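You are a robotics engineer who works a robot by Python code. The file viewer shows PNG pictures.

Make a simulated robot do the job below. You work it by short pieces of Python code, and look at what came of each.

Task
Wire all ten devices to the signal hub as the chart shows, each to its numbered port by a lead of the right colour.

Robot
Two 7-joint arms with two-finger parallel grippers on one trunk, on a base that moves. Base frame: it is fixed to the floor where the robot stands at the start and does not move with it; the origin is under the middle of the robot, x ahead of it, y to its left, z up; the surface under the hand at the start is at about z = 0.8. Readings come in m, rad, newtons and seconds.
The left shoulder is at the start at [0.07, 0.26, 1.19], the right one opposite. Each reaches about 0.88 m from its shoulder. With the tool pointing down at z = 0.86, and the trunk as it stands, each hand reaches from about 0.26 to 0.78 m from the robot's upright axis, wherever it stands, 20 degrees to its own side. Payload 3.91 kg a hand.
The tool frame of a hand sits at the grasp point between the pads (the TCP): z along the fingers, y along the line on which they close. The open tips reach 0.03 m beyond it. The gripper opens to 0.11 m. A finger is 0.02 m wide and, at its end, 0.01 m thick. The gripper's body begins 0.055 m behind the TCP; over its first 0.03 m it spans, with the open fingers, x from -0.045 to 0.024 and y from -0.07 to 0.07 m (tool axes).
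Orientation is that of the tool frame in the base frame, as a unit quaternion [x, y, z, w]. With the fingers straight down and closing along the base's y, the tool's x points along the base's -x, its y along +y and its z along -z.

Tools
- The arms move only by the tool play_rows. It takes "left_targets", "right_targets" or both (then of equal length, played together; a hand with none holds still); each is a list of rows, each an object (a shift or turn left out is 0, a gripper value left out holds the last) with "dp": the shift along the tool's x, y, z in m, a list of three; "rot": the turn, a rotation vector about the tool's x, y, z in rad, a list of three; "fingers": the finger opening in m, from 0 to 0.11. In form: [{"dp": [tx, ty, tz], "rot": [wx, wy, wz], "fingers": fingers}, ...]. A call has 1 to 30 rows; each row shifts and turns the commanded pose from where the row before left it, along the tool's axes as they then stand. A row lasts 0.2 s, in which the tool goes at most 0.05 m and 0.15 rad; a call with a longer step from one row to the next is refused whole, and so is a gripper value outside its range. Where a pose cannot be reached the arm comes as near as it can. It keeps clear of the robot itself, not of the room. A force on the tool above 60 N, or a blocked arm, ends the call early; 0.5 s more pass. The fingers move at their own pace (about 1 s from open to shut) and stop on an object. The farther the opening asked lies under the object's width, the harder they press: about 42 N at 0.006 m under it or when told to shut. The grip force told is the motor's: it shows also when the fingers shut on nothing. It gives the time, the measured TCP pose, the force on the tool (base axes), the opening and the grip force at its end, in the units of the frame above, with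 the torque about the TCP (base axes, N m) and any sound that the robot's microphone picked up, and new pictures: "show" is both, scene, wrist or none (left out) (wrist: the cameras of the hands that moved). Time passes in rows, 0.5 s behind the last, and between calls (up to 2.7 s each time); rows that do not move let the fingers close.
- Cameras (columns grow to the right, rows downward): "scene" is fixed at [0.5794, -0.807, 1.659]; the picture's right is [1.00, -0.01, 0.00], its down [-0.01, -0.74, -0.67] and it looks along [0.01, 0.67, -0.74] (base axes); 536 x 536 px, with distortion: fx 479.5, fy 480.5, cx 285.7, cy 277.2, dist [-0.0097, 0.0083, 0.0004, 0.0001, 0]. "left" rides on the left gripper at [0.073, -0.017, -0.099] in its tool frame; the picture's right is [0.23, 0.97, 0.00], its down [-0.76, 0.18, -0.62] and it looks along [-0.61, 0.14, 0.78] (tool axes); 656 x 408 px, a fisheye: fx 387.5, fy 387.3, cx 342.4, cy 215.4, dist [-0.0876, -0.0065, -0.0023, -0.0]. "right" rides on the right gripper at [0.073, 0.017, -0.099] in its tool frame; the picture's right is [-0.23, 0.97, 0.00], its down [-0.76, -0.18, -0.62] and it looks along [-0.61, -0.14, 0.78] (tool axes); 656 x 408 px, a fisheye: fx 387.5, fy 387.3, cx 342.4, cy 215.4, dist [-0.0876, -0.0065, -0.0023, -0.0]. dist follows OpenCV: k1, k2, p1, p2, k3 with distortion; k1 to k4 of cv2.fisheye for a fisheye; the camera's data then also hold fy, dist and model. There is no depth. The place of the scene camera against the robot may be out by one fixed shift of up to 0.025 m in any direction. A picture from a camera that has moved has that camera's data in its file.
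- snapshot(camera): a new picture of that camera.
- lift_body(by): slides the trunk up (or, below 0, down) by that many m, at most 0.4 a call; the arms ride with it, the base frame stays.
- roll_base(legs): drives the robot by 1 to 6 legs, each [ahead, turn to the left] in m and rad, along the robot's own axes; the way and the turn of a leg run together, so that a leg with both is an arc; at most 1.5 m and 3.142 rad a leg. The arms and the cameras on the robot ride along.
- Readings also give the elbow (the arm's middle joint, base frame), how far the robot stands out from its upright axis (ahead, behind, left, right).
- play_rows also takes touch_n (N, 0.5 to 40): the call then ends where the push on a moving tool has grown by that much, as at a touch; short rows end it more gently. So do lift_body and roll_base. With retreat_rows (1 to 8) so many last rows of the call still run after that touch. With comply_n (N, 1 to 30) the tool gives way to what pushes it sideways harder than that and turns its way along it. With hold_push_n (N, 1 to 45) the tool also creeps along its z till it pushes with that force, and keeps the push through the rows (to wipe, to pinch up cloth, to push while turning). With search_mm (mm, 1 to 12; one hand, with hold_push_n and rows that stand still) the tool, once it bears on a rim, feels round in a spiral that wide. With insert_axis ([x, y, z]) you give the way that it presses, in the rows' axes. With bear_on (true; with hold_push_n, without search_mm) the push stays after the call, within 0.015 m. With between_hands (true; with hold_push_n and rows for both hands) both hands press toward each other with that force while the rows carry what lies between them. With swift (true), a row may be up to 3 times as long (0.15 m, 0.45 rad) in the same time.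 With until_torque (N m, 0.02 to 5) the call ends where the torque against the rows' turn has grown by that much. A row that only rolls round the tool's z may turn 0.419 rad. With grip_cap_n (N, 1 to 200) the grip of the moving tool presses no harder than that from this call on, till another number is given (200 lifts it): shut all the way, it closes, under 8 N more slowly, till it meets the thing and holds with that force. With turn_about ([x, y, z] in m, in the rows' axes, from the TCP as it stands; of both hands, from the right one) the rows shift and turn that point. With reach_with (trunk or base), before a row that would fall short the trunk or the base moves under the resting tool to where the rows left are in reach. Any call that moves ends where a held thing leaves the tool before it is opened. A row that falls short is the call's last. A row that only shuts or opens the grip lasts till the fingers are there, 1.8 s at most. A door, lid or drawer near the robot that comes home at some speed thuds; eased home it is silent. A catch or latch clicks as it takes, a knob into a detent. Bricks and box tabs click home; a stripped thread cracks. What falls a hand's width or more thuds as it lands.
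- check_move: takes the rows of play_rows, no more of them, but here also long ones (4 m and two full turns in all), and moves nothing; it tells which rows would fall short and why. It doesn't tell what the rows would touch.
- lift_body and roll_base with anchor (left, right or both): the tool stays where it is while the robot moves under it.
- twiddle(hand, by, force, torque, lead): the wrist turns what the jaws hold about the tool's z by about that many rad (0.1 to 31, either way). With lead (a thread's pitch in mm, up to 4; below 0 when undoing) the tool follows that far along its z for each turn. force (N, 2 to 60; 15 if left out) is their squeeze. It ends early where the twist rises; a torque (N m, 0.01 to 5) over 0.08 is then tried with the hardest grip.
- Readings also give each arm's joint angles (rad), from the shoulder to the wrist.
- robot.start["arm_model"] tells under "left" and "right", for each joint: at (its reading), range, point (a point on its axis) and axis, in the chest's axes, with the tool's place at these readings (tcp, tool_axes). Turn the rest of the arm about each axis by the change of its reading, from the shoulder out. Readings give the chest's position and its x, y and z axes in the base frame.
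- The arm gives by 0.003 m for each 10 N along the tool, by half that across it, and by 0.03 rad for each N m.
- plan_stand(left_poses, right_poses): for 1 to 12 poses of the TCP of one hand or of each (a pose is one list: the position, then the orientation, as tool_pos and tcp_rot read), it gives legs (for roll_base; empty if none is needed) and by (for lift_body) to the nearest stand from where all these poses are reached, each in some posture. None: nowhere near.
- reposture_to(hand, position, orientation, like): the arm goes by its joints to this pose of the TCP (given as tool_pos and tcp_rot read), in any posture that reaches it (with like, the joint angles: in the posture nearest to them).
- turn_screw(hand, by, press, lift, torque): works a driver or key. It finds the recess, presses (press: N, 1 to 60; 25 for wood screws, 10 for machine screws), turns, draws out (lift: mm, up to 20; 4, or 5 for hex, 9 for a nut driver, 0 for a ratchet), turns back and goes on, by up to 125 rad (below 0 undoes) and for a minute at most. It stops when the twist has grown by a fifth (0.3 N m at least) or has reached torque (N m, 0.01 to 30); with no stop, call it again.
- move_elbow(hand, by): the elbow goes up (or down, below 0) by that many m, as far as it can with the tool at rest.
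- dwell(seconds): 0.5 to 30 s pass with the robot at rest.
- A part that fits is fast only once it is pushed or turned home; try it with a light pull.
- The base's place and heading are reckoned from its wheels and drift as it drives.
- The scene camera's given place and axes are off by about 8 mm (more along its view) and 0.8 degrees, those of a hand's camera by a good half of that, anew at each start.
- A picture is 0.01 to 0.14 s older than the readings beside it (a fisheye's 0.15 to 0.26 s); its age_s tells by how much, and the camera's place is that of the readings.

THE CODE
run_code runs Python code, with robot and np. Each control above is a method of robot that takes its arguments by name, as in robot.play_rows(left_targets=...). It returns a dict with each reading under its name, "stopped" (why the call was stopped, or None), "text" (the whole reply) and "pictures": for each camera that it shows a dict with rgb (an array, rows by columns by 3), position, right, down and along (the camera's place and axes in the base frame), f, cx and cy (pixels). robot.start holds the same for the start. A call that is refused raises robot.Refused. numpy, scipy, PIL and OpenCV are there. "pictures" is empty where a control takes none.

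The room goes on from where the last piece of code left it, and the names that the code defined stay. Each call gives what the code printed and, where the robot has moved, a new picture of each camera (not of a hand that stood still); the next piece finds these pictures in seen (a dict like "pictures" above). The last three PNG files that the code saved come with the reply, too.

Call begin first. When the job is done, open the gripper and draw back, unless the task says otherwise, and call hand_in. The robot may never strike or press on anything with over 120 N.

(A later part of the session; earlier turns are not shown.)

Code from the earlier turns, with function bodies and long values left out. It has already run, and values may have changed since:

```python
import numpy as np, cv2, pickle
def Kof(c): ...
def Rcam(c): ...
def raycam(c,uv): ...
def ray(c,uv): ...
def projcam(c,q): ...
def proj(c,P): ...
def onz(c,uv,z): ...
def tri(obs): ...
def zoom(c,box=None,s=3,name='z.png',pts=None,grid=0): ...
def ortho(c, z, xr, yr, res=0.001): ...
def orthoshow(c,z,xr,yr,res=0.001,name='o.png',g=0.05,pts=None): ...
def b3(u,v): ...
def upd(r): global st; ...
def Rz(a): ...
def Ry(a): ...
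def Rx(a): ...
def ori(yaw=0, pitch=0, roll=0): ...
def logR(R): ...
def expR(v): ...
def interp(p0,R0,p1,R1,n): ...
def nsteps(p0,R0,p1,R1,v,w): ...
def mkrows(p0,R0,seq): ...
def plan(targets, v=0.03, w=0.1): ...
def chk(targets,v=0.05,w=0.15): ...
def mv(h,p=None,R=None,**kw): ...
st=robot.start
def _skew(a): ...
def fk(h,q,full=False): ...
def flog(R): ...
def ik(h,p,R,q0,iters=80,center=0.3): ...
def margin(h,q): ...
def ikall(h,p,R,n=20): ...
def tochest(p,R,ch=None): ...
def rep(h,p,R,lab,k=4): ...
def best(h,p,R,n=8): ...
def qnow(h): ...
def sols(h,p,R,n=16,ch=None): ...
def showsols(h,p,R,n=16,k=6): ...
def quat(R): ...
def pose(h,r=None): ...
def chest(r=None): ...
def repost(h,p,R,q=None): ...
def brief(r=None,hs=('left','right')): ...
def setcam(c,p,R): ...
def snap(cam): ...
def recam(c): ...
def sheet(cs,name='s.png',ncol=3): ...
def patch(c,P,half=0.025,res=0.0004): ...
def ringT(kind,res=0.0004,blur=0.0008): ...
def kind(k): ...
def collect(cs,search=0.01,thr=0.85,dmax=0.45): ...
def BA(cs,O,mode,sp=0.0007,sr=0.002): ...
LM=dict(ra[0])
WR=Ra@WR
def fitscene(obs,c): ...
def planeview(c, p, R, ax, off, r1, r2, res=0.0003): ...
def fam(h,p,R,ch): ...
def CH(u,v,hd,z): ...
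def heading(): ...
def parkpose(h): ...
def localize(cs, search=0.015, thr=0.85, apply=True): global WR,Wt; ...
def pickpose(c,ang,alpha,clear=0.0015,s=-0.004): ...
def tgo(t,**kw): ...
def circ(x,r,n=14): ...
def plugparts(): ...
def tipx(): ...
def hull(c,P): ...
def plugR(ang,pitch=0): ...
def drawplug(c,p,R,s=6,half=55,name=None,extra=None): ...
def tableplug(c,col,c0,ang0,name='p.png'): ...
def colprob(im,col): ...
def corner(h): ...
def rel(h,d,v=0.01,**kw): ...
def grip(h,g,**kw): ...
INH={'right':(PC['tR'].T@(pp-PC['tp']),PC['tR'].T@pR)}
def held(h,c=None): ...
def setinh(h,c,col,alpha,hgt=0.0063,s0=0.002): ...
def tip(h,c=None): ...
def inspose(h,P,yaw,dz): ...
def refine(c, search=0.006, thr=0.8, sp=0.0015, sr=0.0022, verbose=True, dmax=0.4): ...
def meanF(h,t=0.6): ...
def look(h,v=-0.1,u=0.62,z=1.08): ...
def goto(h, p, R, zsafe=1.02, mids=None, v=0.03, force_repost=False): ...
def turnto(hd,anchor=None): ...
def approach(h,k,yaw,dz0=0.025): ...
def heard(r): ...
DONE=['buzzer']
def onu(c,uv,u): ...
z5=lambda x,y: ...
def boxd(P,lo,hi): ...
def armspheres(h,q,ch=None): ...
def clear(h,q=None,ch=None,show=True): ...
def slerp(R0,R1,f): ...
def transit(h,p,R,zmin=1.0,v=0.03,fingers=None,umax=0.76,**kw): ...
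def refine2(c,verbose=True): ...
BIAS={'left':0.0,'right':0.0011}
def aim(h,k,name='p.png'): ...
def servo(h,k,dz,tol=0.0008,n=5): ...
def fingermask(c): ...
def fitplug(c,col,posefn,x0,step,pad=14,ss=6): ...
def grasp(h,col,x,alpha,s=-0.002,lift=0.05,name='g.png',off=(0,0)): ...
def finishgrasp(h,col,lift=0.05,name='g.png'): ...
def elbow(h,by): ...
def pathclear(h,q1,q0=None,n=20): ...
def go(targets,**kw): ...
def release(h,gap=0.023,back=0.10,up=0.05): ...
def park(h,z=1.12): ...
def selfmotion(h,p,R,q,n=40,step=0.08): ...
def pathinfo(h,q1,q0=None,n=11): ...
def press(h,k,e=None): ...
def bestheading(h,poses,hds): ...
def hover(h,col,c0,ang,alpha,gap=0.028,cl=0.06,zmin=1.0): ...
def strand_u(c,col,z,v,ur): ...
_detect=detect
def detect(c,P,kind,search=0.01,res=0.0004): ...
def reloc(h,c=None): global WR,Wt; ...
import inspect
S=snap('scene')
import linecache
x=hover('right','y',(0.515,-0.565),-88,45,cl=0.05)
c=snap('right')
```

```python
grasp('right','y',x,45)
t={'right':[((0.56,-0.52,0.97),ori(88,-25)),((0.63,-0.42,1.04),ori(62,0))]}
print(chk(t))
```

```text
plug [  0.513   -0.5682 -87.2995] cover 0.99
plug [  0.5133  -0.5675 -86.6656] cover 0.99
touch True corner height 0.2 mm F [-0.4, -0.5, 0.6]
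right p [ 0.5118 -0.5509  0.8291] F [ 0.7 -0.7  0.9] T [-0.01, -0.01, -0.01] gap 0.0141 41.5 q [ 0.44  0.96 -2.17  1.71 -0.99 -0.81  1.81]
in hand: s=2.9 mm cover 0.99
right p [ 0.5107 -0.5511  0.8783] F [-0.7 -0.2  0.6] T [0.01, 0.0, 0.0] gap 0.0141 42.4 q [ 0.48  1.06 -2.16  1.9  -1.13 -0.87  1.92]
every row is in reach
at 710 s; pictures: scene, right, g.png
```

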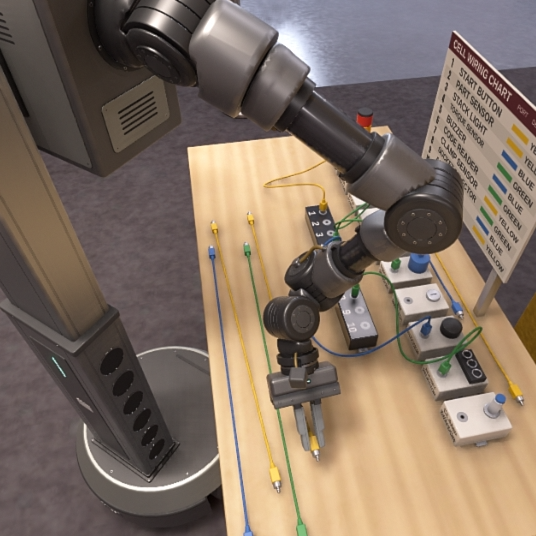

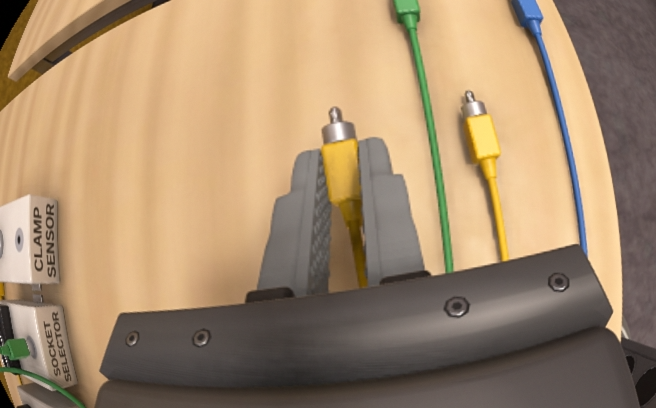

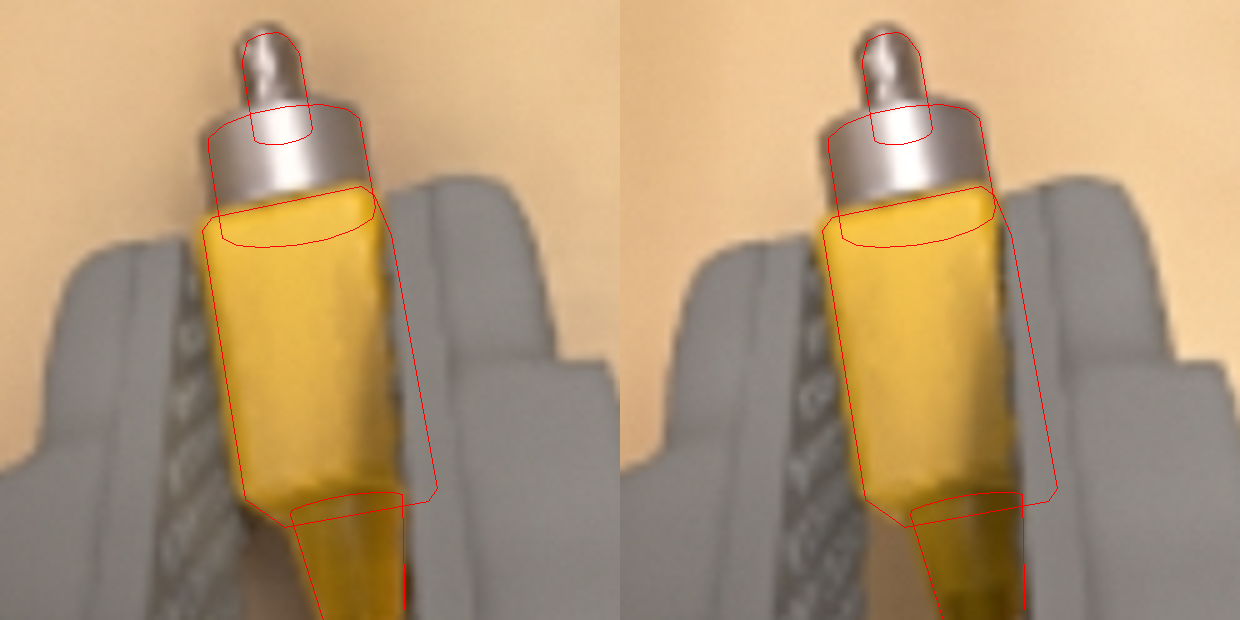

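```python
tgo(t,v=0.025,touch_n=4)
turnto(22,'right'); brief(hs=('right',))
p,R=inspose('right',LM['key']+[-0.01,0,0],18,0.11)
tgo({'right':[(p,R)]},v=0.025,touch_n=4); clear('right')
c=reloc('right'); zoom(c['rgb'][::-1,::-1],None,2,'r.png')
```

```text
right at [ 0.6296 -0.421   1.0417] err 2.0 mm 0.3 deg F [-0.2, 0.0, -0.4] q [ 0.85  1.96 -1.82  2.33 -0.66 -0.36  1.47]
heading 22.2 chest [ 0.1591 -0.137   1.4125] None
right p [ 0.6301 -0.4197  1.0416] F [-0.4 -0.  -0.1] T [-0.02, 0.0, -0.01] gap 0.0141 42.2 q [ 1.08  1.3  -1.42  2.22 -1.38 -0.3   1.75]
right at [ 0.7594 -0.2995  0.9979] err 1.7 mm 0.2 deg F [0.5, 0.6, -0.5] q [ 0.67  1.13 -1.39  2.04 -0.1  -0.96  1.62]
  clearance arm [('hub', 0.196), ('tops', 0.197), ('chart', 0.201)]
  clearance grip [('hub', 0.151), ('tops', 0.167), ('chart', 0.169)]
reloc: too few rings 2
at 732 s; pictures: scene, right, left, r.png
```

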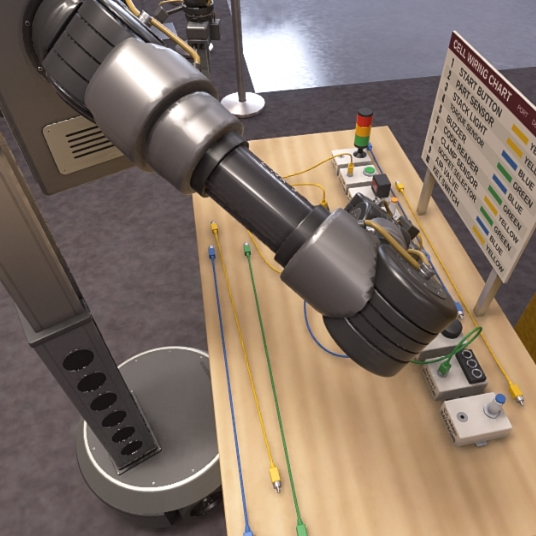

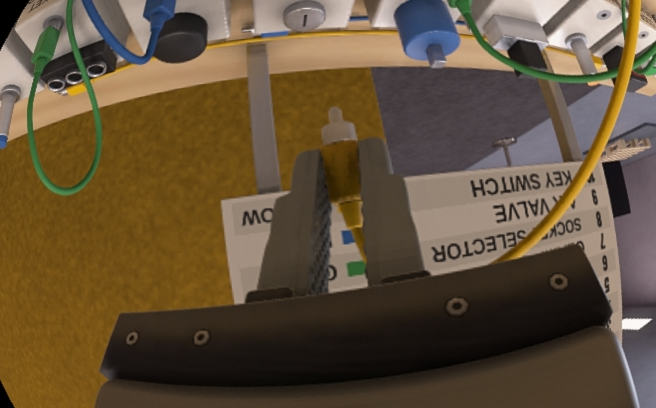

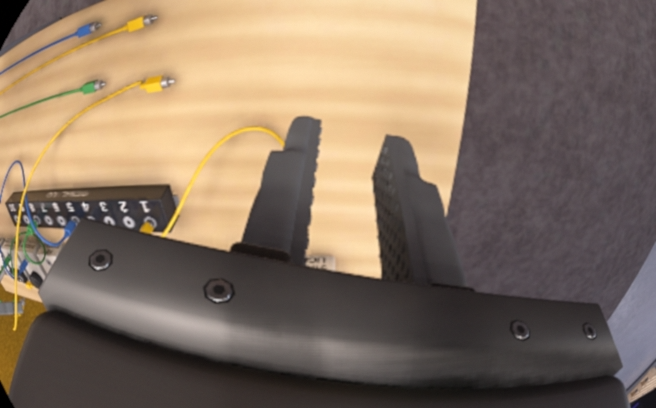

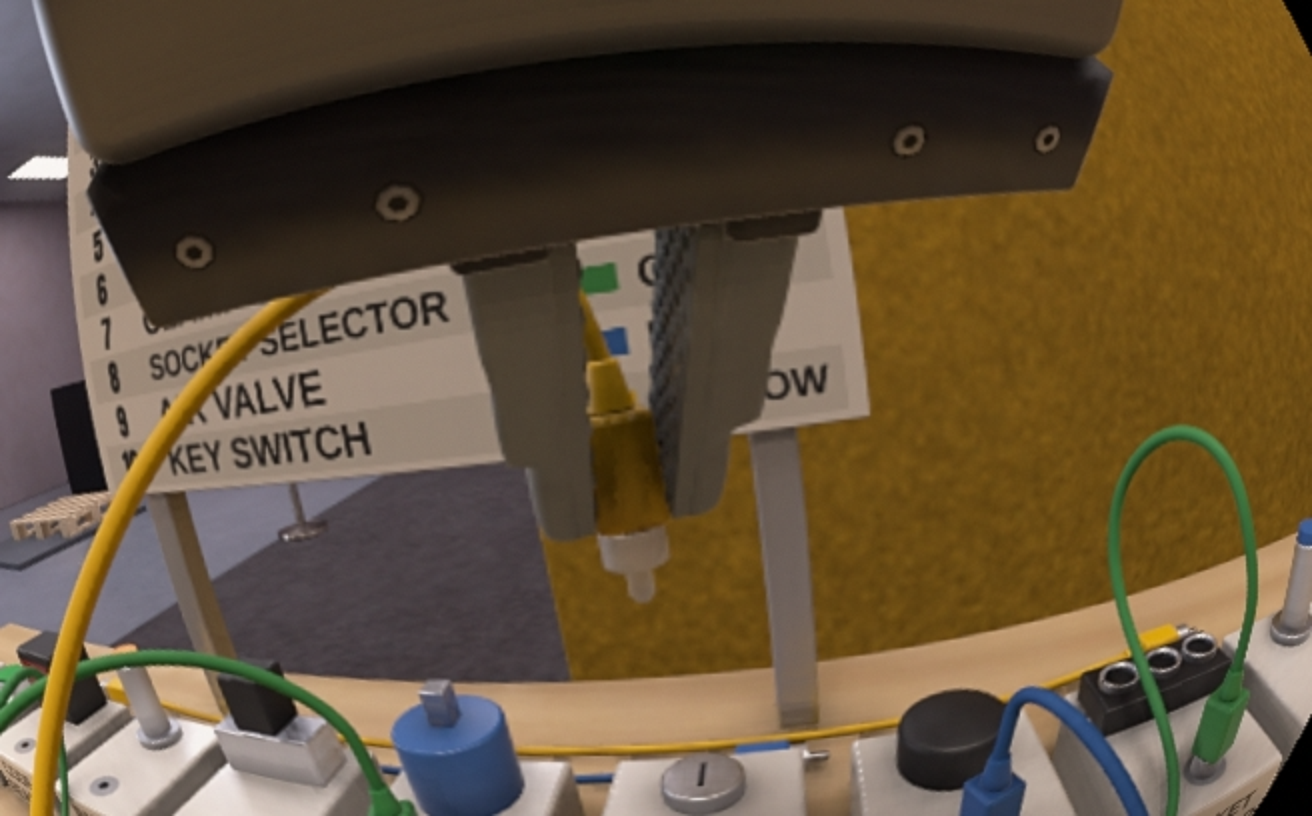

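```python
reloc('left')
p,R=inspose('right',LM['key'],18,0.045)
tgo({'right':[(p,R)]},v=0.012,touch_n=4); c=reloc('right')
e,c=approach('right','key',18)
```

```text
reloc: too few rings 0
right at [ 0.7651 -0.2989  0.9319] err 2.9 mm 0.3 deg F [-0.9, -0.5, 0.6] q [ 0.61  1.03 -1.47  1.84  0.14 -0.85  1.47]
reloc n=3 hand shift [ 1.1 -0.3  0. ] yaw -0.09 px 0.19
no rings
NO RINGS
  socket-tip [  1.7   0.9 -25.2] rings None corr [0. 0. 0.] px -1.00 tilt 0.3
no rings
NO RINGS
  socket-tip [ -0.6   0.9 -10.2] rings None corr [0. 0. 0.] px -1.00 tilt 0.3
  socket-tip [-0.5 -0.8 -5.7] rings ['key'] corr [0.4 1.1 0.7] px 0.00 tilt 0.3
no rings
NO RINGS
  socket-tip [-0.1  0.2 -4.9] rings None corr [0. 0. 0.] px -1.00 tilt 0.3
at 739 s; pictures: scene, right, p.png
```

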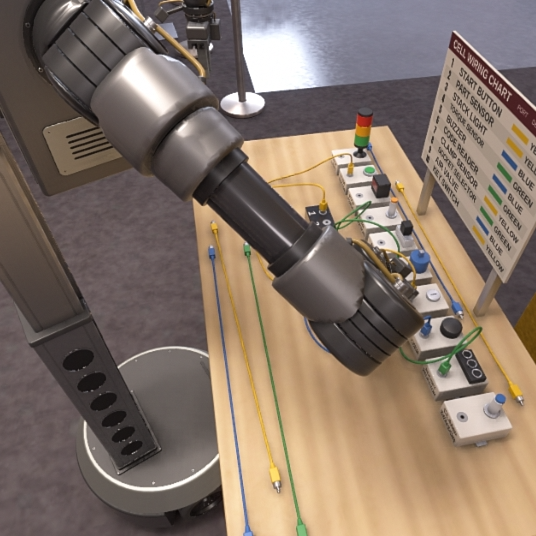

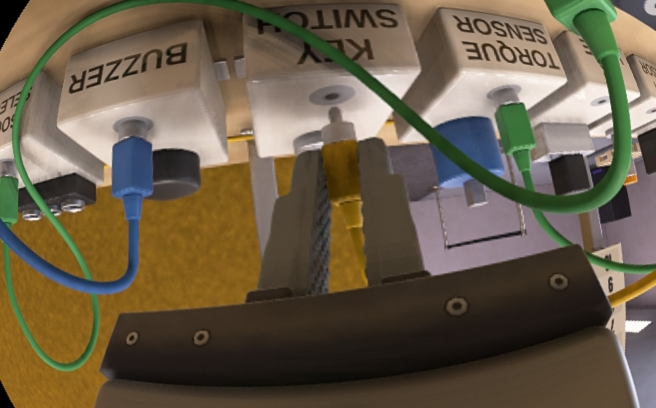

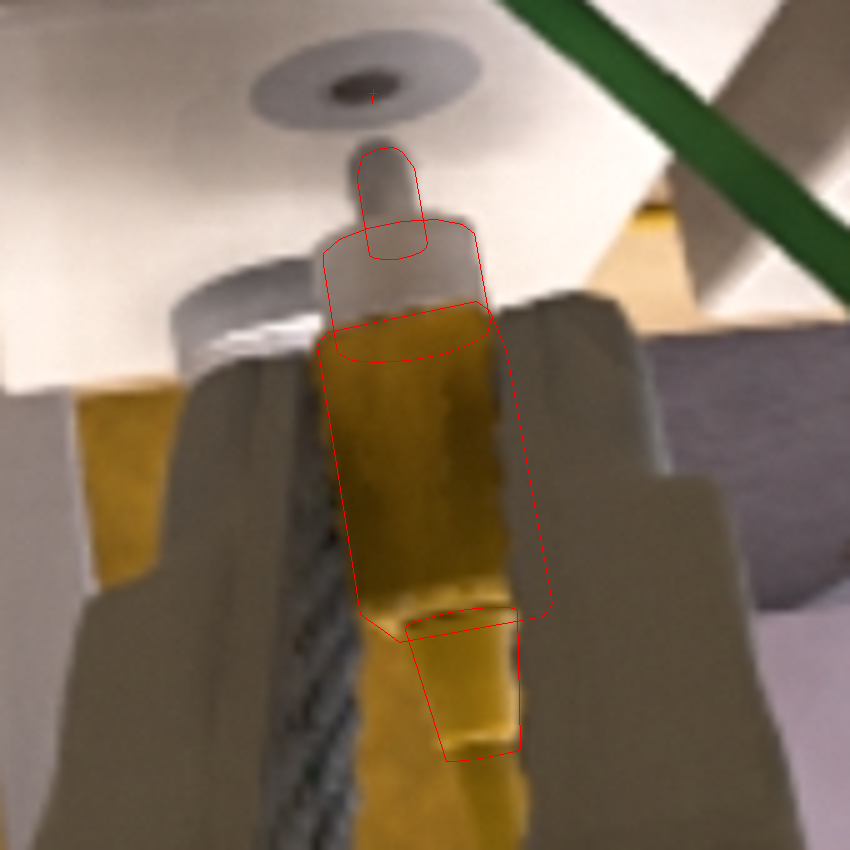

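```python
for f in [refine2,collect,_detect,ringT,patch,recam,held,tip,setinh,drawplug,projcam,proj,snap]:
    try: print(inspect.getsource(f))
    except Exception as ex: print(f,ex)
print(BIAS)
c=snap('right')
for k in ['key','air','part']: print(k,detect(c,LM[k],'dev',0.006) if False else '')
```

```text
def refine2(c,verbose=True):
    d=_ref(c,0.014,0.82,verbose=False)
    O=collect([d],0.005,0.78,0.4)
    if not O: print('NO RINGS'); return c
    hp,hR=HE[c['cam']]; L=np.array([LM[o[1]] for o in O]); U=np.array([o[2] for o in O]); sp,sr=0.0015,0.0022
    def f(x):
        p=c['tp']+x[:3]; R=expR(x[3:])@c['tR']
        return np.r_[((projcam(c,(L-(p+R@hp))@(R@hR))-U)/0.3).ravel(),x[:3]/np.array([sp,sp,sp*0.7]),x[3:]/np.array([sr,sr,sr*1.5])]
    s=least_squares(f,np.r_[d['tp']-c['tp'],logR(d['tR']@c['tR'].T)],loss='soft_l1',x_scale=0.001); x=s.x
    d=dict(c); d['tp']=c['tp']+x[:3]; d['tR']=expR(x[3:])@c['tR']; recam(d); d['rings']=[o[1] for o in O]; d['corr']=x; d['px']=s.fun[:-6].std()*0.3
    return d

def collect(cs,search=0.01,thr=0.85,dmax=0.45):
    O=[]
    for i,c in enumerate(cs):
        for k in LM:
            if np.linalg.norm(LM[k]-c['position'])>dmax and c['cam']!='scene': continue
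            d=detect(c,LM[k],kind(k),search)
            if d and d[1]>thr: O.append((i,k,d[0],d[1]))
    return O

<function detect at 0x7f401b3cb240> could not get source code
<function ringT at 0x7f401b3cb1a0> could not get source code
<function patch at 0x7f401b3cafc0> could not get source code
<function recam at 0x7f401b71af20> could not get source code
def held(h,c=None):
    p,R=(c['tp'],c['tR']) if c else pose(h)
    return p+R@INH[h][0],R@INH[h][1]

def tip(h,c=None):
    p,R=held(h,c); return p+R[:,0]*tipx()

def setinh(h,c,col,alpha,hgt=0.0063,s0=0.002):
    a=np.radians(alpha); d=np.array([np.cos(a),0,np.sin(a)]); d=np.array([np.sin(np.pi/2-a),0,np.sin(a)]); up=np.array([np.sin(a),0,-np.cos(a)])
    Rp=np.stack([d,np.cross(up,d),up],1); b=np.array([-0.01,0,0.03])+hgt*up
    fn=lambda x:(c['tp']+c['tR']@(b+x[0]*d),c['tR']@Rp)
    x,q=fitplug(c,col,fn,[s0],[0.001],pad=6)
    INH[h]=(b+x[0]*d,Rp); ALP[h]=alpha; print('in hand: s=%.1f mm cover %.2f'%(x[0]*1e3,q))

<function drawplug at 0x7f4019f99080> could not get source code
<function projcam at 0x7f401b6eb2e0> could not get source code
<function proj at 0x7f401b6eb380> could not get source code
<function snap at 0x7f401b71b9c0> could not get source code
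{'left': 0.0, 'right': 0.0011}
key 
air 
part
at 739 s; pictures: none, as the robot has not moved
```

```python
import linecache,re
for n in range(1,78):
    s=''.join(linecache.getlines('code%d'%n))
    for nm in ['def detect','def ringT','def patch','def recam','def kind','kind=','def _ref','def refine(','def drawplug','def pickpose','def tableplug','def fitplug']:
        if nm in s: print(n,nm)
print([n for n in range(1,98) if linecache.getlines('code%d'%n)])
for k in ['key','air','part']:
    print(k,detect(c,LM[k],kind(k),0.006),_detect(c,LM[k],kind(k),0.006))
T,m=ringT(kind('key'),0.0004,0.0005); print(T.shape,m,np.round(T[m],2))
T,m=ringT(kind(3),0.0004,0.0005); print(T.shape,m,np.round(T[m],2))
im,n=patch(c,LM['key'],0.02,0.0001); 
from PIL import Image
Image.fromarray(im).resize((800,800)).save('z.png')
```

```text
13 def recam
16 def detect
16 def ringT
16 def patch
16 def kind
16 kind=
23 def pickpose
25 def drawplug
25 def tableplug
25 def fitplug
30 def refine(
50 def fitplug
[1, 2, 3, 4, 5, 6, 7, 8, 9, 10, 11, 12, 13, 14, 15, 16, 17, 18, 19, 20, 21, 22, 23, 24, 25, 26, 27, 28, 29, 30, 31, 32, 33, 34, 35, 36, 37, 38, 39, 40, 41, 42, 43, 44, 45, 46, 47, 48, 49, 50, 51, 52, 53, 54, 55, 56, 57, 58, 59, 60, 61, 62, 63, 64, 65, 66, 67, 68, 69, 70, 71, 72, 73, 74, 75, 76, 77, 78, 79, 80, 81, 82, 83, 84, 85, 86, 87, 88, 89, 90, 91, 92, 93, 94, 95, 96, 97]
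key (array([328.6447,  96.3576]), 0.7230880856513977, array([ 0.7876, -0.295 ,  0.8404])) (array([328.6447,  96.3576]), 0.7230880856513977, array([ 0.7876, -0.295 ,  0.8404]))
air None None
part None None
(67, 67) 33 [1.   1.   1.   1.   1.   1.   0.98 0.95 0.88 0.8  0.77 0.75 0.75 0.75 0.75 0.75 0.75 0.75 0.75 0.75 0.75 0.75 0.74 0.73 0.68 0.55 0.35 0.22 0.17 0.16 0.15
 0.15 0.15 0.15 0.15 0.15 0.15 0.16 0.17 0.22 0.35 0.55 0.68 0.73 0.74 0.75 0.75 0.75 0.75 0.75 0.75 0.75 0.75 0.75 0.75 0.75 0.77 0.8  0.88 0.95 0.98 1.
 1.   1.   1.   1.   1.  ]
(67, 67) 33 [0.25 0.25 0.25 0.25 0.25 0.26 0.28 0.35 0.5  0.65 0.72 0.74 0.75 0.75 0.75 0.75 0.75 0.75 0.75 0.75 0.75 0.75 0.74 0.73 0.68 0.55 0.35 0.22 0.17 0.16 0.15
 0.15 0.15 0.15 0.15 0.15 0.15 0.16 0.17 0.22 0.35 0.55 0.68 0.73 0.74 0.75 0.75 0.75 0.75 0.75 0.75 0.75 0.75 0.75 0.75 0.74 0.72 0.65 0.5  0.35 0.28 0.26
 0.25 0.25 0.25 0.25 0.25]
at 739 s; pictures: z.png
```

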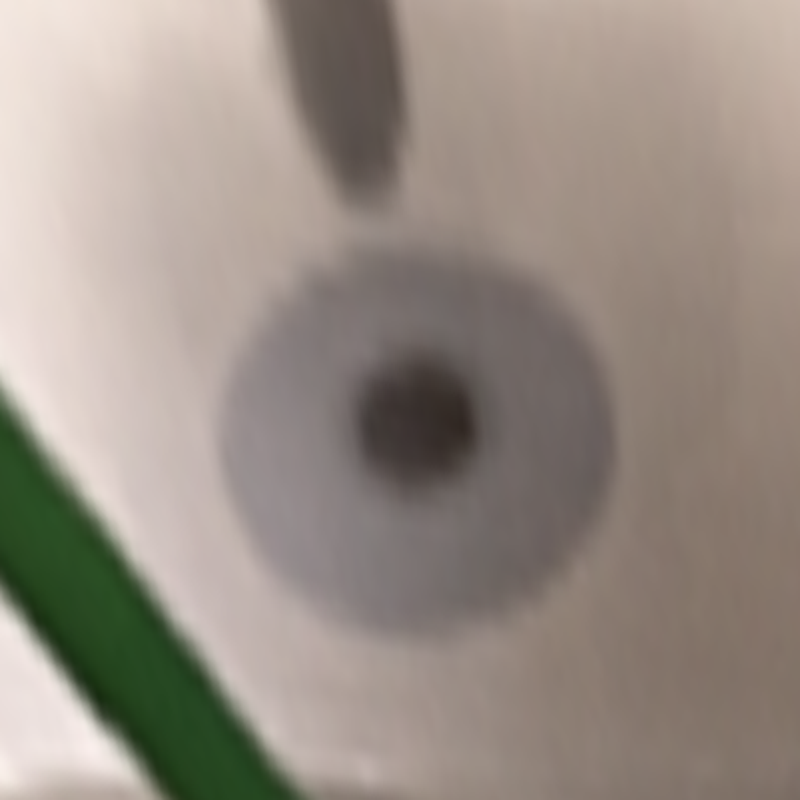

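```python
_detect2=detect
def holescore(c,Q,res=0.0003):
    im,n=patch(c,Q,0.0085,res); g=np.log(im.astype(np.float32).mean(2)+8)
    m=int(0.006/res); yy,xx=np.mgrid[-m:m+1,-m:m+1]*res
    dist=np.linalg.norm(Q-c['position'])
    T=cv2.GaussianBlur(np.where(np.hypot(xx,yy)<0.003,0.2,0.75).astype(np.float32),(0,0),max(0.0005,dist/c['f']*1.1)/res)
    M=cv2.matchTemplate(g,np.log(T),cv2.TM_CCOEFF_NORMED); i,j=np.unravel_index(M.argmax(),M.shape)
    return float(M.max()),np.hypot(i+m-n,j+m-n)*res
def detect(c,P,kind,search=0.01,res=0.0004):
    d=_detect2(c,P,kind,search,res)
    if d is None or d[1]>0.86 or d[1]<0.55 or c['cam']=='scene': return d
    s,o=holescore(c,d[2])
    if s>0.8 and o<0.0012: return d[0],0.86,d[2]
    return d
d=_detect(c,LM['key'],kind('key'),0.006); print(holescore(c,d[2]))
e,c=servo('right','key',0.005); e,c=aim('right','key')
```

```text
(0.9315290451049805, np.float64(0.0009))
  socket-tip [-0.3 -1.7 -5.3] rings ['key'] corr [0.2 1.9 0.5] px 0.00 tilt 0.3
  socket-tip [-0.2 -1.3 -5.8] rings ['key'] corr [0.  1.9 0.3] px 0.01 tilt 0.2
  socket-tip [ 0.5  0.7 -5.8] rings ['key'] corr [-0.3  1.4 -0. ] px 0.01 tilt 0.2
  socket-tip [ 0.8  1.6 -5.6] rings ['key'] corr [-0.3  0.6 -0.2] px 0.01 tilt 0.3
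  socket-tip [-1.1  1.1 -4.6] rings ['key'] corr [-0.1 -0.5 -0.2] px 0.00 tilt 0.3
  socket-tip [-1.1  1.1 -4.6] rings ['key'] corr [-0.1 -0.5 -0.2] px 0.00 tilt 0.3
at 741 s; pictures: scene, p.png
```

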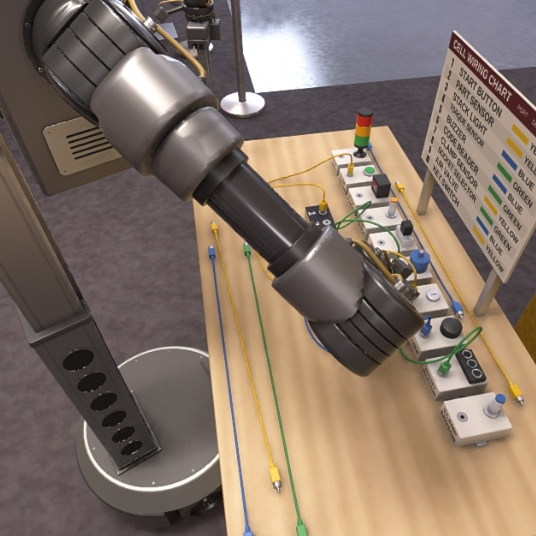

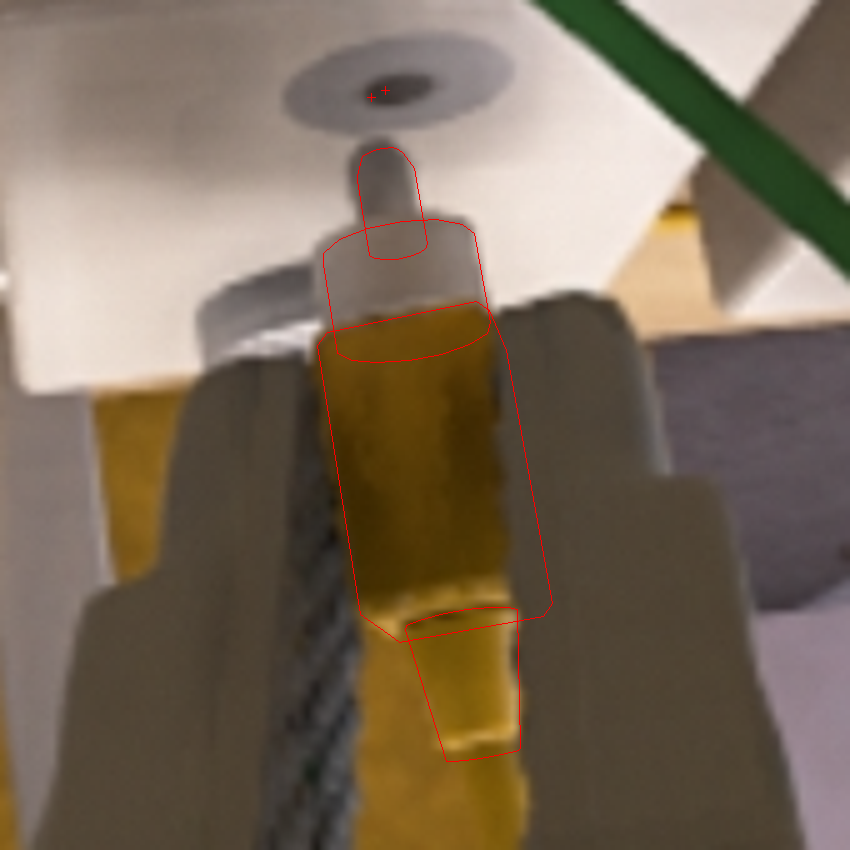

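```python
def holefit(c,Q,res=0.0002):
    Q=Q+[0,0,0.00012]
    im,n=patch(c,Q,0.009,res); g=np.log(im.astype(np.float32).mean(2)+8)
    m=int(0.006/res); yy,xx=np.mgrid[-m:m+1,-m:m+1]*res
    dist=np.linalg.norm(Q-c['position'])
    T=cv2.GaussianBlur(np.where(np.hypot(xx,yy)<0.003,0.2,0.75).astype(np.float32),(0,0),max(0.0005,dist/c['f']*1.1)/res)
    M=cv2.matchTemplate(g,np.log(T),cv2.TM_CCOEFF_NORMED); i,j=np.unravel_index(M.argmax(),M.shape)
    return float(M.max()),np.array([Q[0]-(i+m-n)*res,Q[1]-(j+m-n)*res,Q[2]-0.00012])
def detect(c,P,kind,search=0.01,res=0.0004):
    d=_detect2(c,P,kind,search,res)
    if d is None or d[1]<0.5 or c['cam']=='scene': return d
    if d[1]>0.92: return d
    s,Q=holefit(c,d[2])
    if s>0.85 and np.linalg.norm(Q-d[2])<0.0022: return proj(c,Q)[0],max(d[1],0.86),Q
    return d
def servo(h,k,dz,tol=0.0008,n=6):
    for i in range(n):
        upd(robot.dwell(seconds=0.5)); e,c=aim(h,k,None)
        if (np.linalg.norm(e[:2])<tol and abs(e[2]+dz)<0.002) or i==n-1: break
        rel(h,(e+[0,0,dz])*(0.6 if i else 0.85),v=0.008)
    return e,c
e,c=servo('right','key',0.005); e,c=aim('right','key')
```

```text
socket-tip [-1.5  1.3 -5. ] rings ['key'] corr [ 0.2 -0.8  0. ] px 0.01 tilt 0.3
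  socket-tip [-0.2 -0.1 -4.6] rings ['key'] corr [-0.3 -0.7 -0.5] px 0.00 tilt 0.3
  socket-tip [-0.2 -0.1 -4.6] rings ['key'] corr [-0.3 -0.7 -0.5] px 0.00 tilt 0.3
at 742 s; pictures: scene, p.png
```

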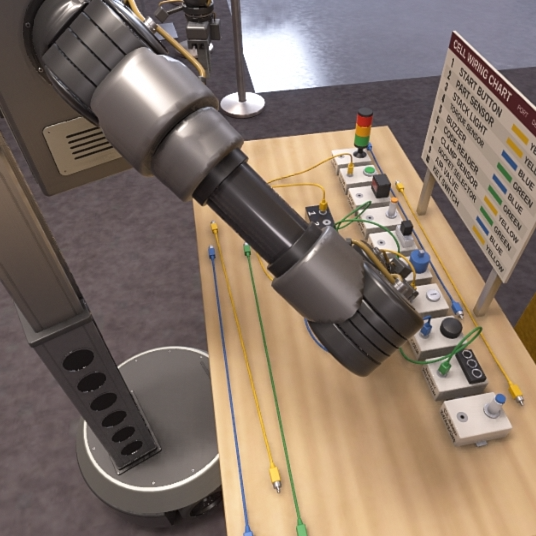

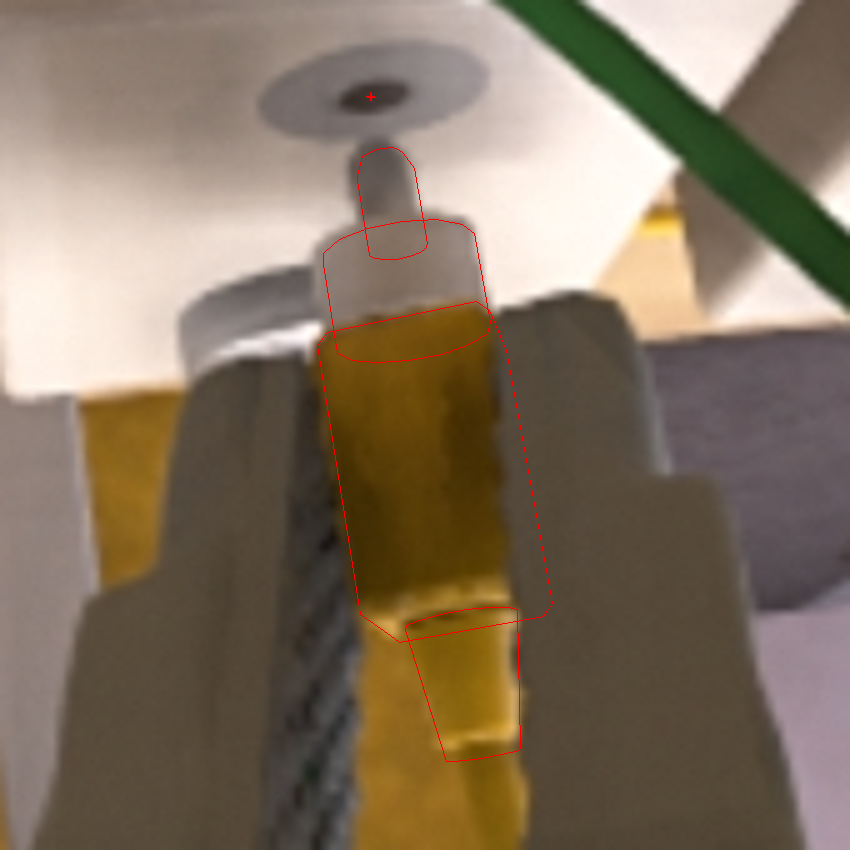

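```python
def pulltest(h,k):
    z0=pose(h)[0][2]
    for i in range(14):
        F=meanF(h)
        if F[2]<-2.5: break
        lat=np.clip(F[:2]*0.00012,-0.0005,0.0005)
        rel(h,[lat[0],lat[1],float(np.clip((F[2]+4)*0.00018,0.0006,0.002))])
        if pose(h)[0][2]-z0>0.004: break
    print('pull F',np.round(F,1),'rise %.1f mm'%((pose(h)[0][2]-z0)*1e3),heard(st))
    e2,c=aim(h,k,None)
    if F[2]>-2.5 or e2[2]<0.0075: raise RuntimeError('does not hold')
    rel(h,[0,0,F[2]*0.00018]); DONE.append(k)
def press(h,k,e=None):
    m=margin(h,qnow(h)); print('joint margin %.2f'%m)
    if m<0.08: raise RuntimeError('joint margin')
    d=np.r_[e[:2]*0.7,0] if e is not None else np.zeros(3)
    p,R=pose(h)
    r=upd(robot.play_rows(**{h+'_targets':mkrows(p,R,interp(p,R,p+d-[0,0,0.003],R,2)+interp(p+d-[0,0,0.003],R,p+d-[0,0,0.016],R,13))},touch_n=6))
    hd=heard(r); e,c=aim(h,k,None); print('touch F',np.round(WR@r[h+'_force'],1),hd)
    if e[2]<0.002: 
        drawplug(c,*held(h,c),s=5,half=85,name='p.png'); raise RuntimeError('not in the hole')
    r=upd(robot.play_rows(**{h+'_targets':[{}]*10},hold_push_n=15,insert_axis=[float(v) for v in INH[h][1][:,0]])); hd+=heard(r)
    e,c=aim(h,k); print('push F',np.round(WR@r[h+'_force'],1),hd,r['stopped'])
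    if not any('snap' in s for s in hd) or e[2]<0.0075: raise RuntimeError('no snap')
    pulltest(h,k)
press('right','key',e); release('right')
```

```text
joint margin 0.80
no rings
NO RINGS
  socket-tip [-1.  -0.5  3.1] rings None corr [0. 0. 0.] px -1.00 tilt 0.1
touch F [ 0.9 -0.2  0.2] []
no rings
NO RINGS
  socket-tip [ 0.1 -2.8  9.7] rings None corr [0. 0. 0.] px -1.00 tilt 0.7
push F [-1.7 -1.  14.5] ['heard: snap'] None
pull F [ 0.4 -1.  -5.4] rise 0.4 mm []
no rings
NO RINGS
  socket-tip [ 0.3 -2.7  9.7] rings None corr [0. 0. 0.] px -1.00 tilt 0.5
right p [ 0.7714 -0.2969  0.879 ] F [-0.5 -0.  -0.3] T [-0.02, -0.03, 0.01] gap 0.0226 0.1 q [ 0.55  0.94 -1.47  1.66  0.21 -0.75  1.42]
right p [ 0.7206 -0.3133  1.0041] F [-0.2  0.1  0.8] T [0.03, 0.03, -0.02] gap 0.0226 0.1 q [ 0.85  1.13 -1.35  2.12 -0.86 -0.87  2.23]
  clearance arm [('chart', 0.209), ('hub', 0.218), ('tops', 0.226)]
  clearance grip [('chart', 0.192), ('hub', 0.195), ('tops', 0.199)]
at 763 s; pictures: scene, right, p.png, s.png
```

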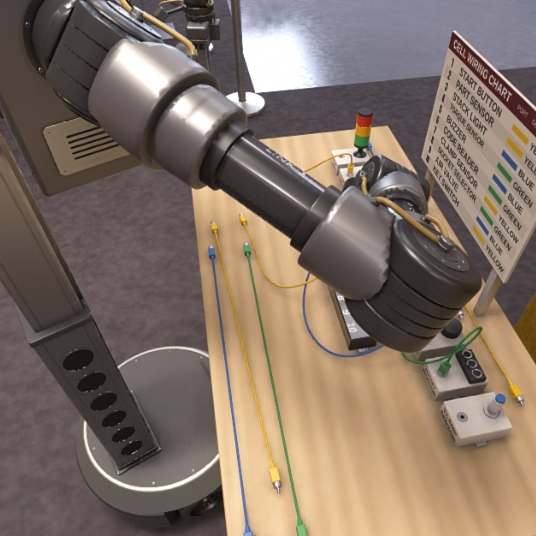

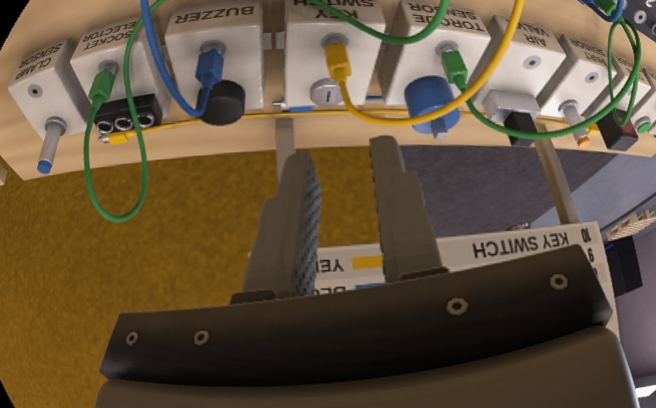

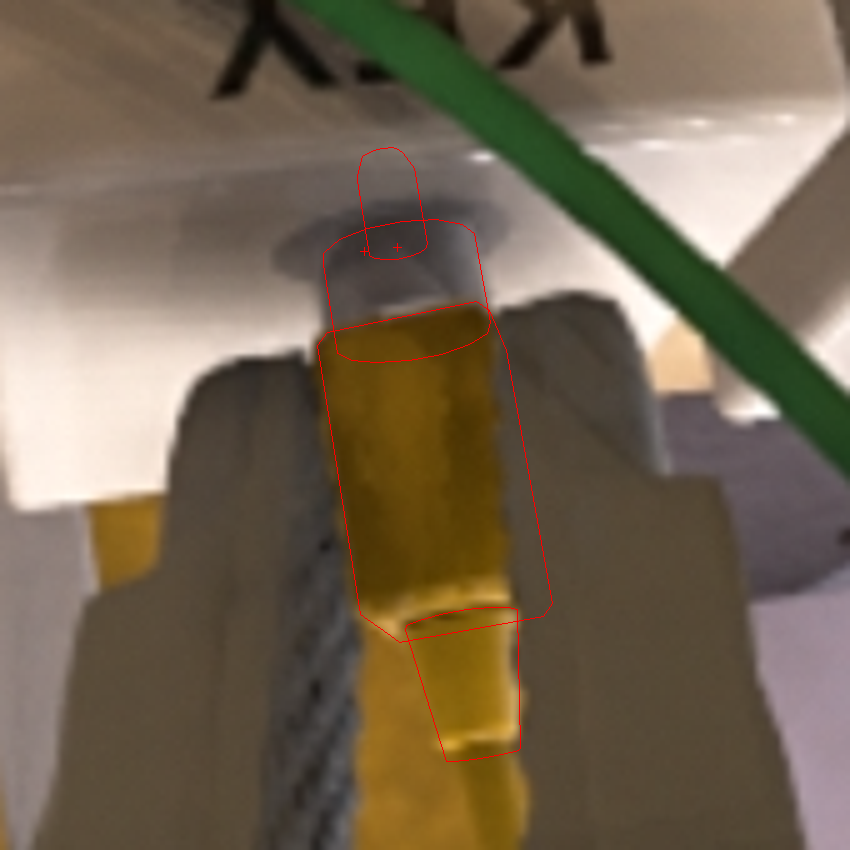

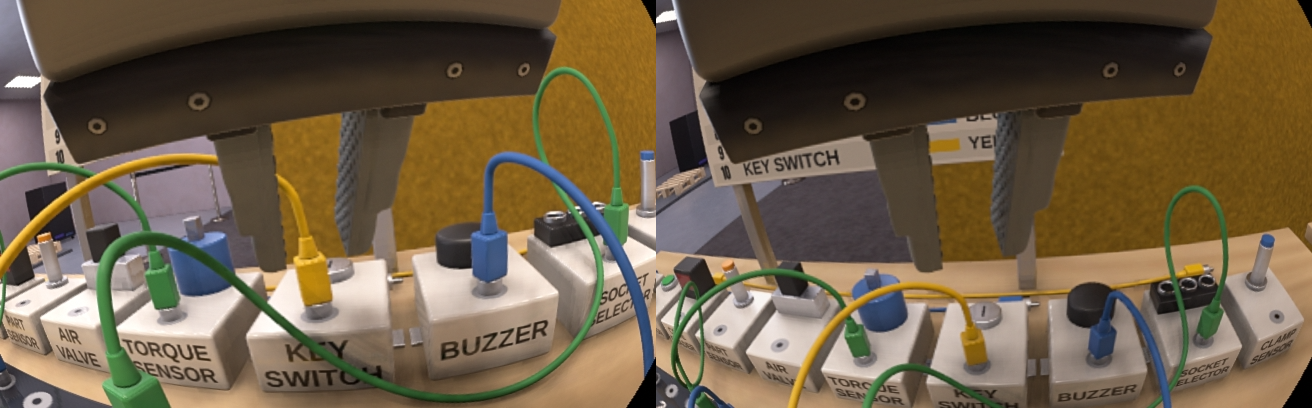

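```python
park('right')
bestheading('left',[pickpose((0.475,0.07),92,45),pickpose((0.475,0.07),92,45,0.1),inspose('left',LM[10],-18,0)],(-20,-30,-40,-50,-60))
turnto(-45); c=reloc('left')
S=snap('scene'); orthoshow(S,0.807,(0.3,1.05),(-0.8,0.5),0.0008,'o.png')
```

```text
park path clearance [0.1926 0.1924] zmin 1.00
right p [ 0.6623 -0.2569  1.1186] F [-0.2 -0.2  0.2] T [0.0, -0.03, 0.01] gap 0.0226 0.1 q [ 1.84  0.78 -2.09  2.21 -1.19 -0.04  2.33]
-20 [('0.07', 'j2=0.03'), ('0.07', 'j2=0.00'), ('0.49', 'j2=0.08')]
-30 [('0.11', 'j2=0.18'), ('0.09', 'j2=0.16'), ('0.64', 'j2=0.26')]
-40 [('0.16', 'j2=0.33'), ('0.11', 'j2=0.32'), ('0.55', 'j2=0.44')]
-50 [('0.21', 'j2=0.47'), ('0.14', 'j2=0.48'), ('0.47', 'j2=0.60')]
-60 [('0.29', 'j2=0.60'), ('0.15', 'j2=0.62'), ('0.42', 'j2=0.75')]
heading -44.7 chest [ 0.1622 -0.1355  1.4133] None
reloc: too few rings 2
at 769 s; pictures: scene, right, left, o.png
```

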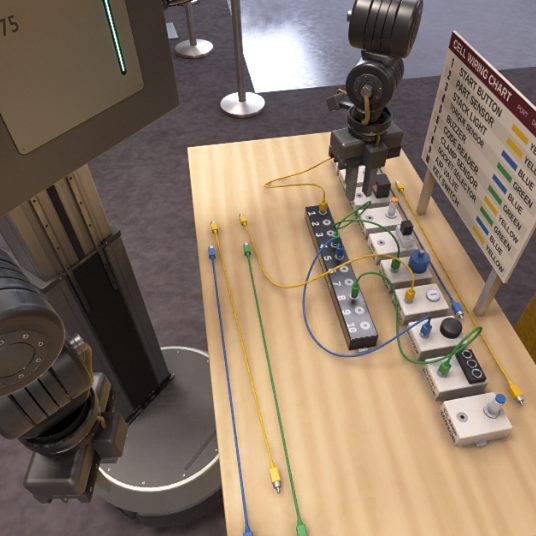

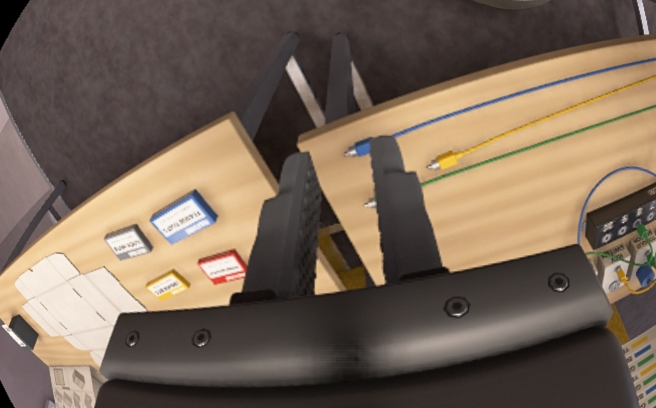

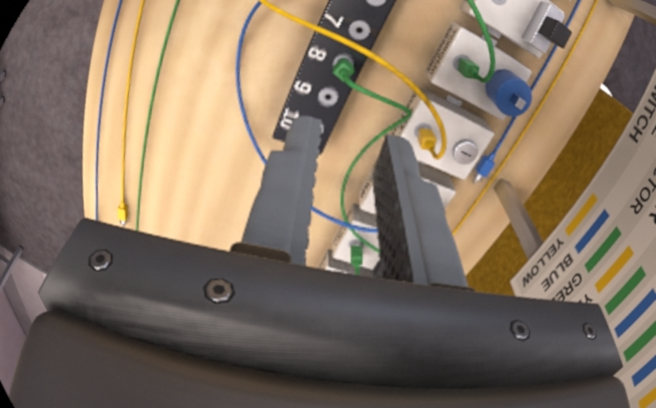

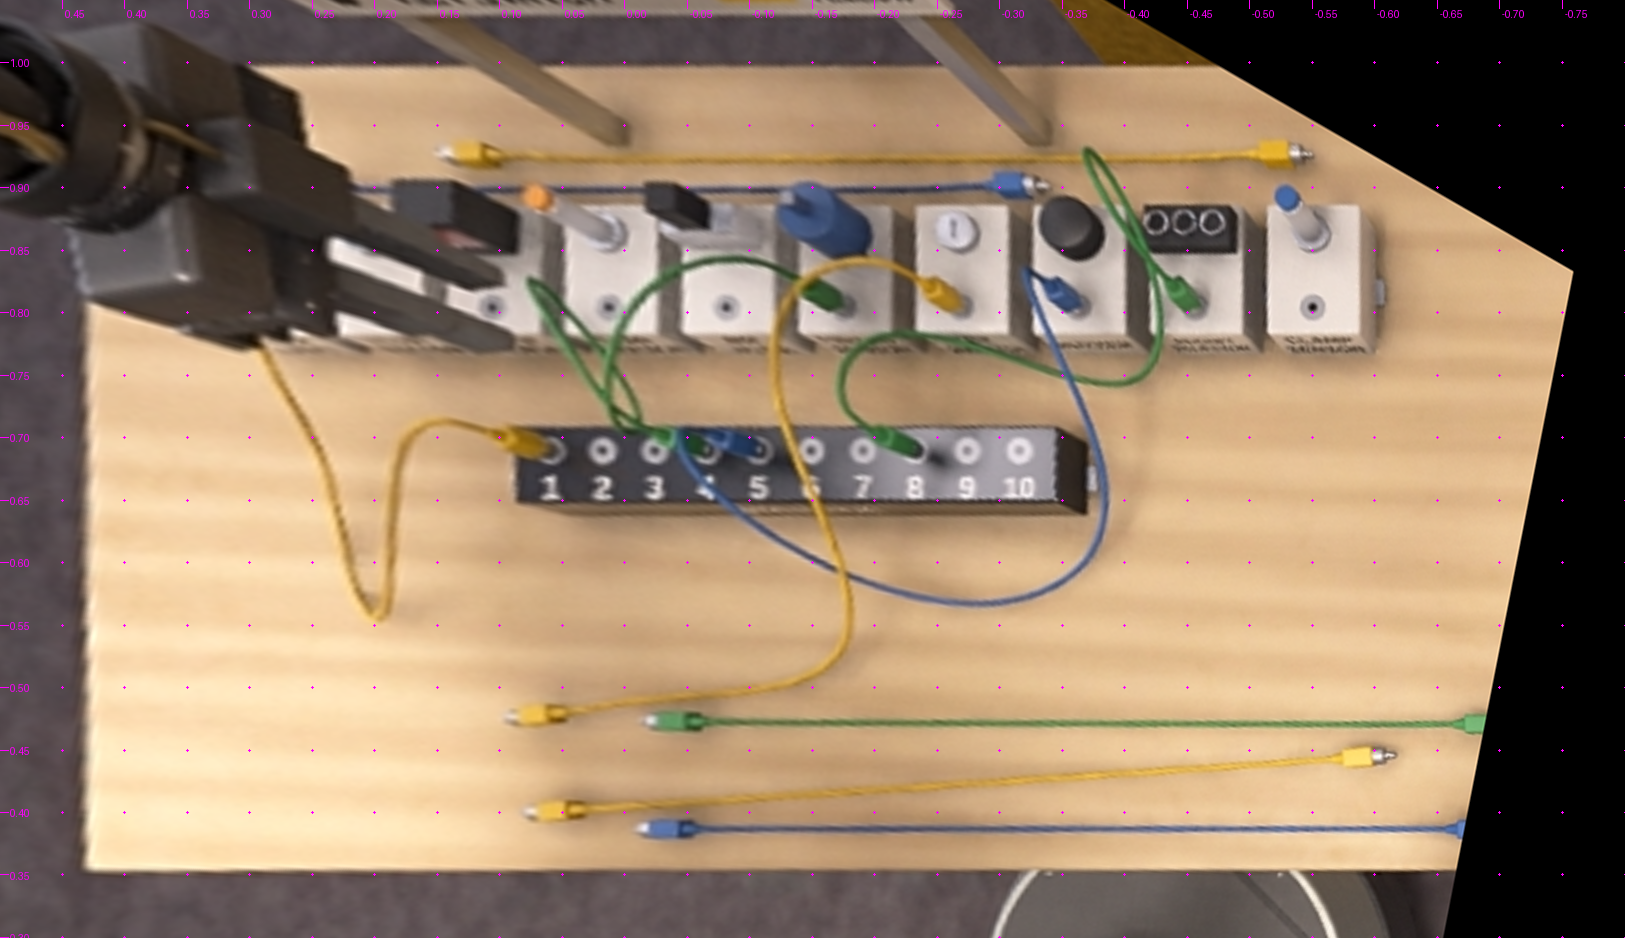

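```python
import time
t0=time.time()
z=chest()[0][2]
P=[pickpose((0.477,0.07),95,45),pickpose((0.477,0.07),95,45,0.1),inspose('left',LM[10],-18,0)]
for (u,v) in [(0.16,-0.135),(0.10,-0.135),(0.05,-0.135),(0.16,-0.25),(0.10,-0.25),(0.16,-0.35),(0.1,-0.35)]:
    for hd in (-15,-30,-45):
        rs=[fam('left',p,R,CH(u,v,hd,z)) for p,R in P]
        print(u,v,hd,[('%.2f'%m,None if q is None else 'j2=%.2f'%q[1]) for m,q in rs])
print(time.time()-t0)
print(fam('left',*P[0],chest()))
print([j['range'] for j in robot.start['arm_model']['left']['joints']] if 'joints' in robot.start['arm_model']['left'] else robot.start['arm_model']['left'])
```

```text
0.16 -0.135 -15 [('0.06', 'j2=-0.03'), ('0.08', 'j2=-0.05'), ('0.39', 'j2=-0.01')]
0.16 -0.135 -30 [('0.13', 'j2=0.20'), ('0.10', 'j2=0.20'), ('0.64', 'j2=0.26')]
0.16 -0.135 -45 [('0.20', 'j2=0.44'), ('0.15', 'j2=0.45'), ('0.51', 'j2=0.52')]
0.1 -0.135 -15 [('0.06', 'j2=-0.00'), ('0.08', 'j2=0.01'), ('0.38', 'j2=-0.02')]
0.1 -0.135 -30 [('0.13', 'j2=0.27'), ('0.11', 'j2=0.29'), ('0.69', 'j2=0.29')]
0.1 -0.135 -45 [('0.21', 'j2=0.53'), ('0.14', 'j2=0.58'), ('0.66', 'j2=0.58')]
0.05 -0.135 -15 [('0.06', 'j2=0.01'), ('0.08', 'j2=0.03'), ('0.34', 'j2=-0.06')]
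0.05 -0.135 -30 [('0.13', 'j2=0.30'), ('0.11', 'j2=0.35'), ('0.69', 'j2=0.29')]
0.05 -0.135 -45 [('0.21', 'j2=0.59'), ('0.13', 'j2=0.67'), ('0.78', 'j2=0.61')]
0.16 -0.25 -15 [('0.07', 'j2=0.26'), ('0.03', 'j2=0.24'), ('0.68', 'j2=0.28')]
0.16 -0.25 -30 [('0.13', 'j2=0.49'), ('0.06', 'j2=0.50'), ('0.53', 'j2=0.49')]
0.16 -0.25 -45 [('0.24', 'j2=0.70'), ('0.11', 'j2=0.73'), ('0.41', 'j2=0.66')]
0.1 -0.25 -15 [('0.09', 'j2=0.29'), ('0.06', 'j2=0.30'), ('0.69', 'j2=0.29')]
0.1 -0.25 -30 [('0.15', 'j2=0.55'), ('0.07', 'j2=0.60'), ('0.78', 'j2=0.57')]
0.1 -0.25 -45 [('0.26', 'j2=0.79'), ('0.12', 'j2=0.89'), ('0.60', 'j2=0.79')]
0.16 -0.35 -15 [('0.10', 'j2=0.54'), ('0.02', 'j2=0.55'), ('0.59', 'j2=0.51')]
0.16 -0.35 -30 [('0.20', 'j2=0.77'), ('0.04', 'j2=0.82'), ('0.29', 'j2=0.64')]
0.16 -0.35 -45 [('0.41', 'j2=0.93'), ('0.20', 'j2=1.06'), ('-1.00', None)]
0.1 -0.35 -15 [('0.14', 'j2=0.55'), ('0.04', 'j2=0.60'), ('0.89', 'j2=0.54')]
0.1 -0.35 -30 [('0.23', 'j2=0.81'), ('0.07', 'j2=0.91'), ('0.72', 'j2=0.78')]
0.1 -0.35 -45 [('0.41', 'j2=1.00'), ('0.23', 'j2=1.19'), ('0.39', 'j2=0.94')]
3.0416014194488525
(0.1977938417905778, array([ 0.8475,  0.4298, -2.3408,  1.7662, -1.2683, -0.3144,  2.4351]))
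{'at': [2.04745, 0.27349, -1.84132, 1.52838, -1.45997, 0.46338, 2.78851], 'range': [[-1.15192, 2.96706], [-0.40143, 2.56563], [-2.56563, 2.56563], [0.03491, 2.51327], [-1.46608, 1.46608], [-2.00713, 2.00713], [-3.00197, 3.00197]], 'point': [[0.0698, 0.1879, 0.0001], [0.0698, 0.2603, 0.0001], [0.1669, 0.2909, 0.0502], [0.4045, 0.3337, 0.1636], [0.521, 0.1309, 0.1545], [0.5535, 0.1428, 0.0851], [0.5534, 0.1428, 0.0301]], 'axis': [[0.0, -1.0, 0.0001], [-0.4589, 0.0001, 0.8885], [-0.8554, -0.2702, -0.4418], [0.3781, 0.2572, -0.8893], [-0.8396, -0.3094, -0.4464], [-0.3457, 0.9383, 0.0], [0.0006, 0.0002, 1.0]], 'slides': [False, False, False, False, False, False, False], 'tcp': [0.5534, 0.1428, -0.1049], 'tool_axes': [[-1.0, 0.0, 0.0006], [0.0, 1.0, -0.0002], [-0.0006, -0.0002, -1.0]]}
at 769 s; pictures: none, as the robot has not moved
```

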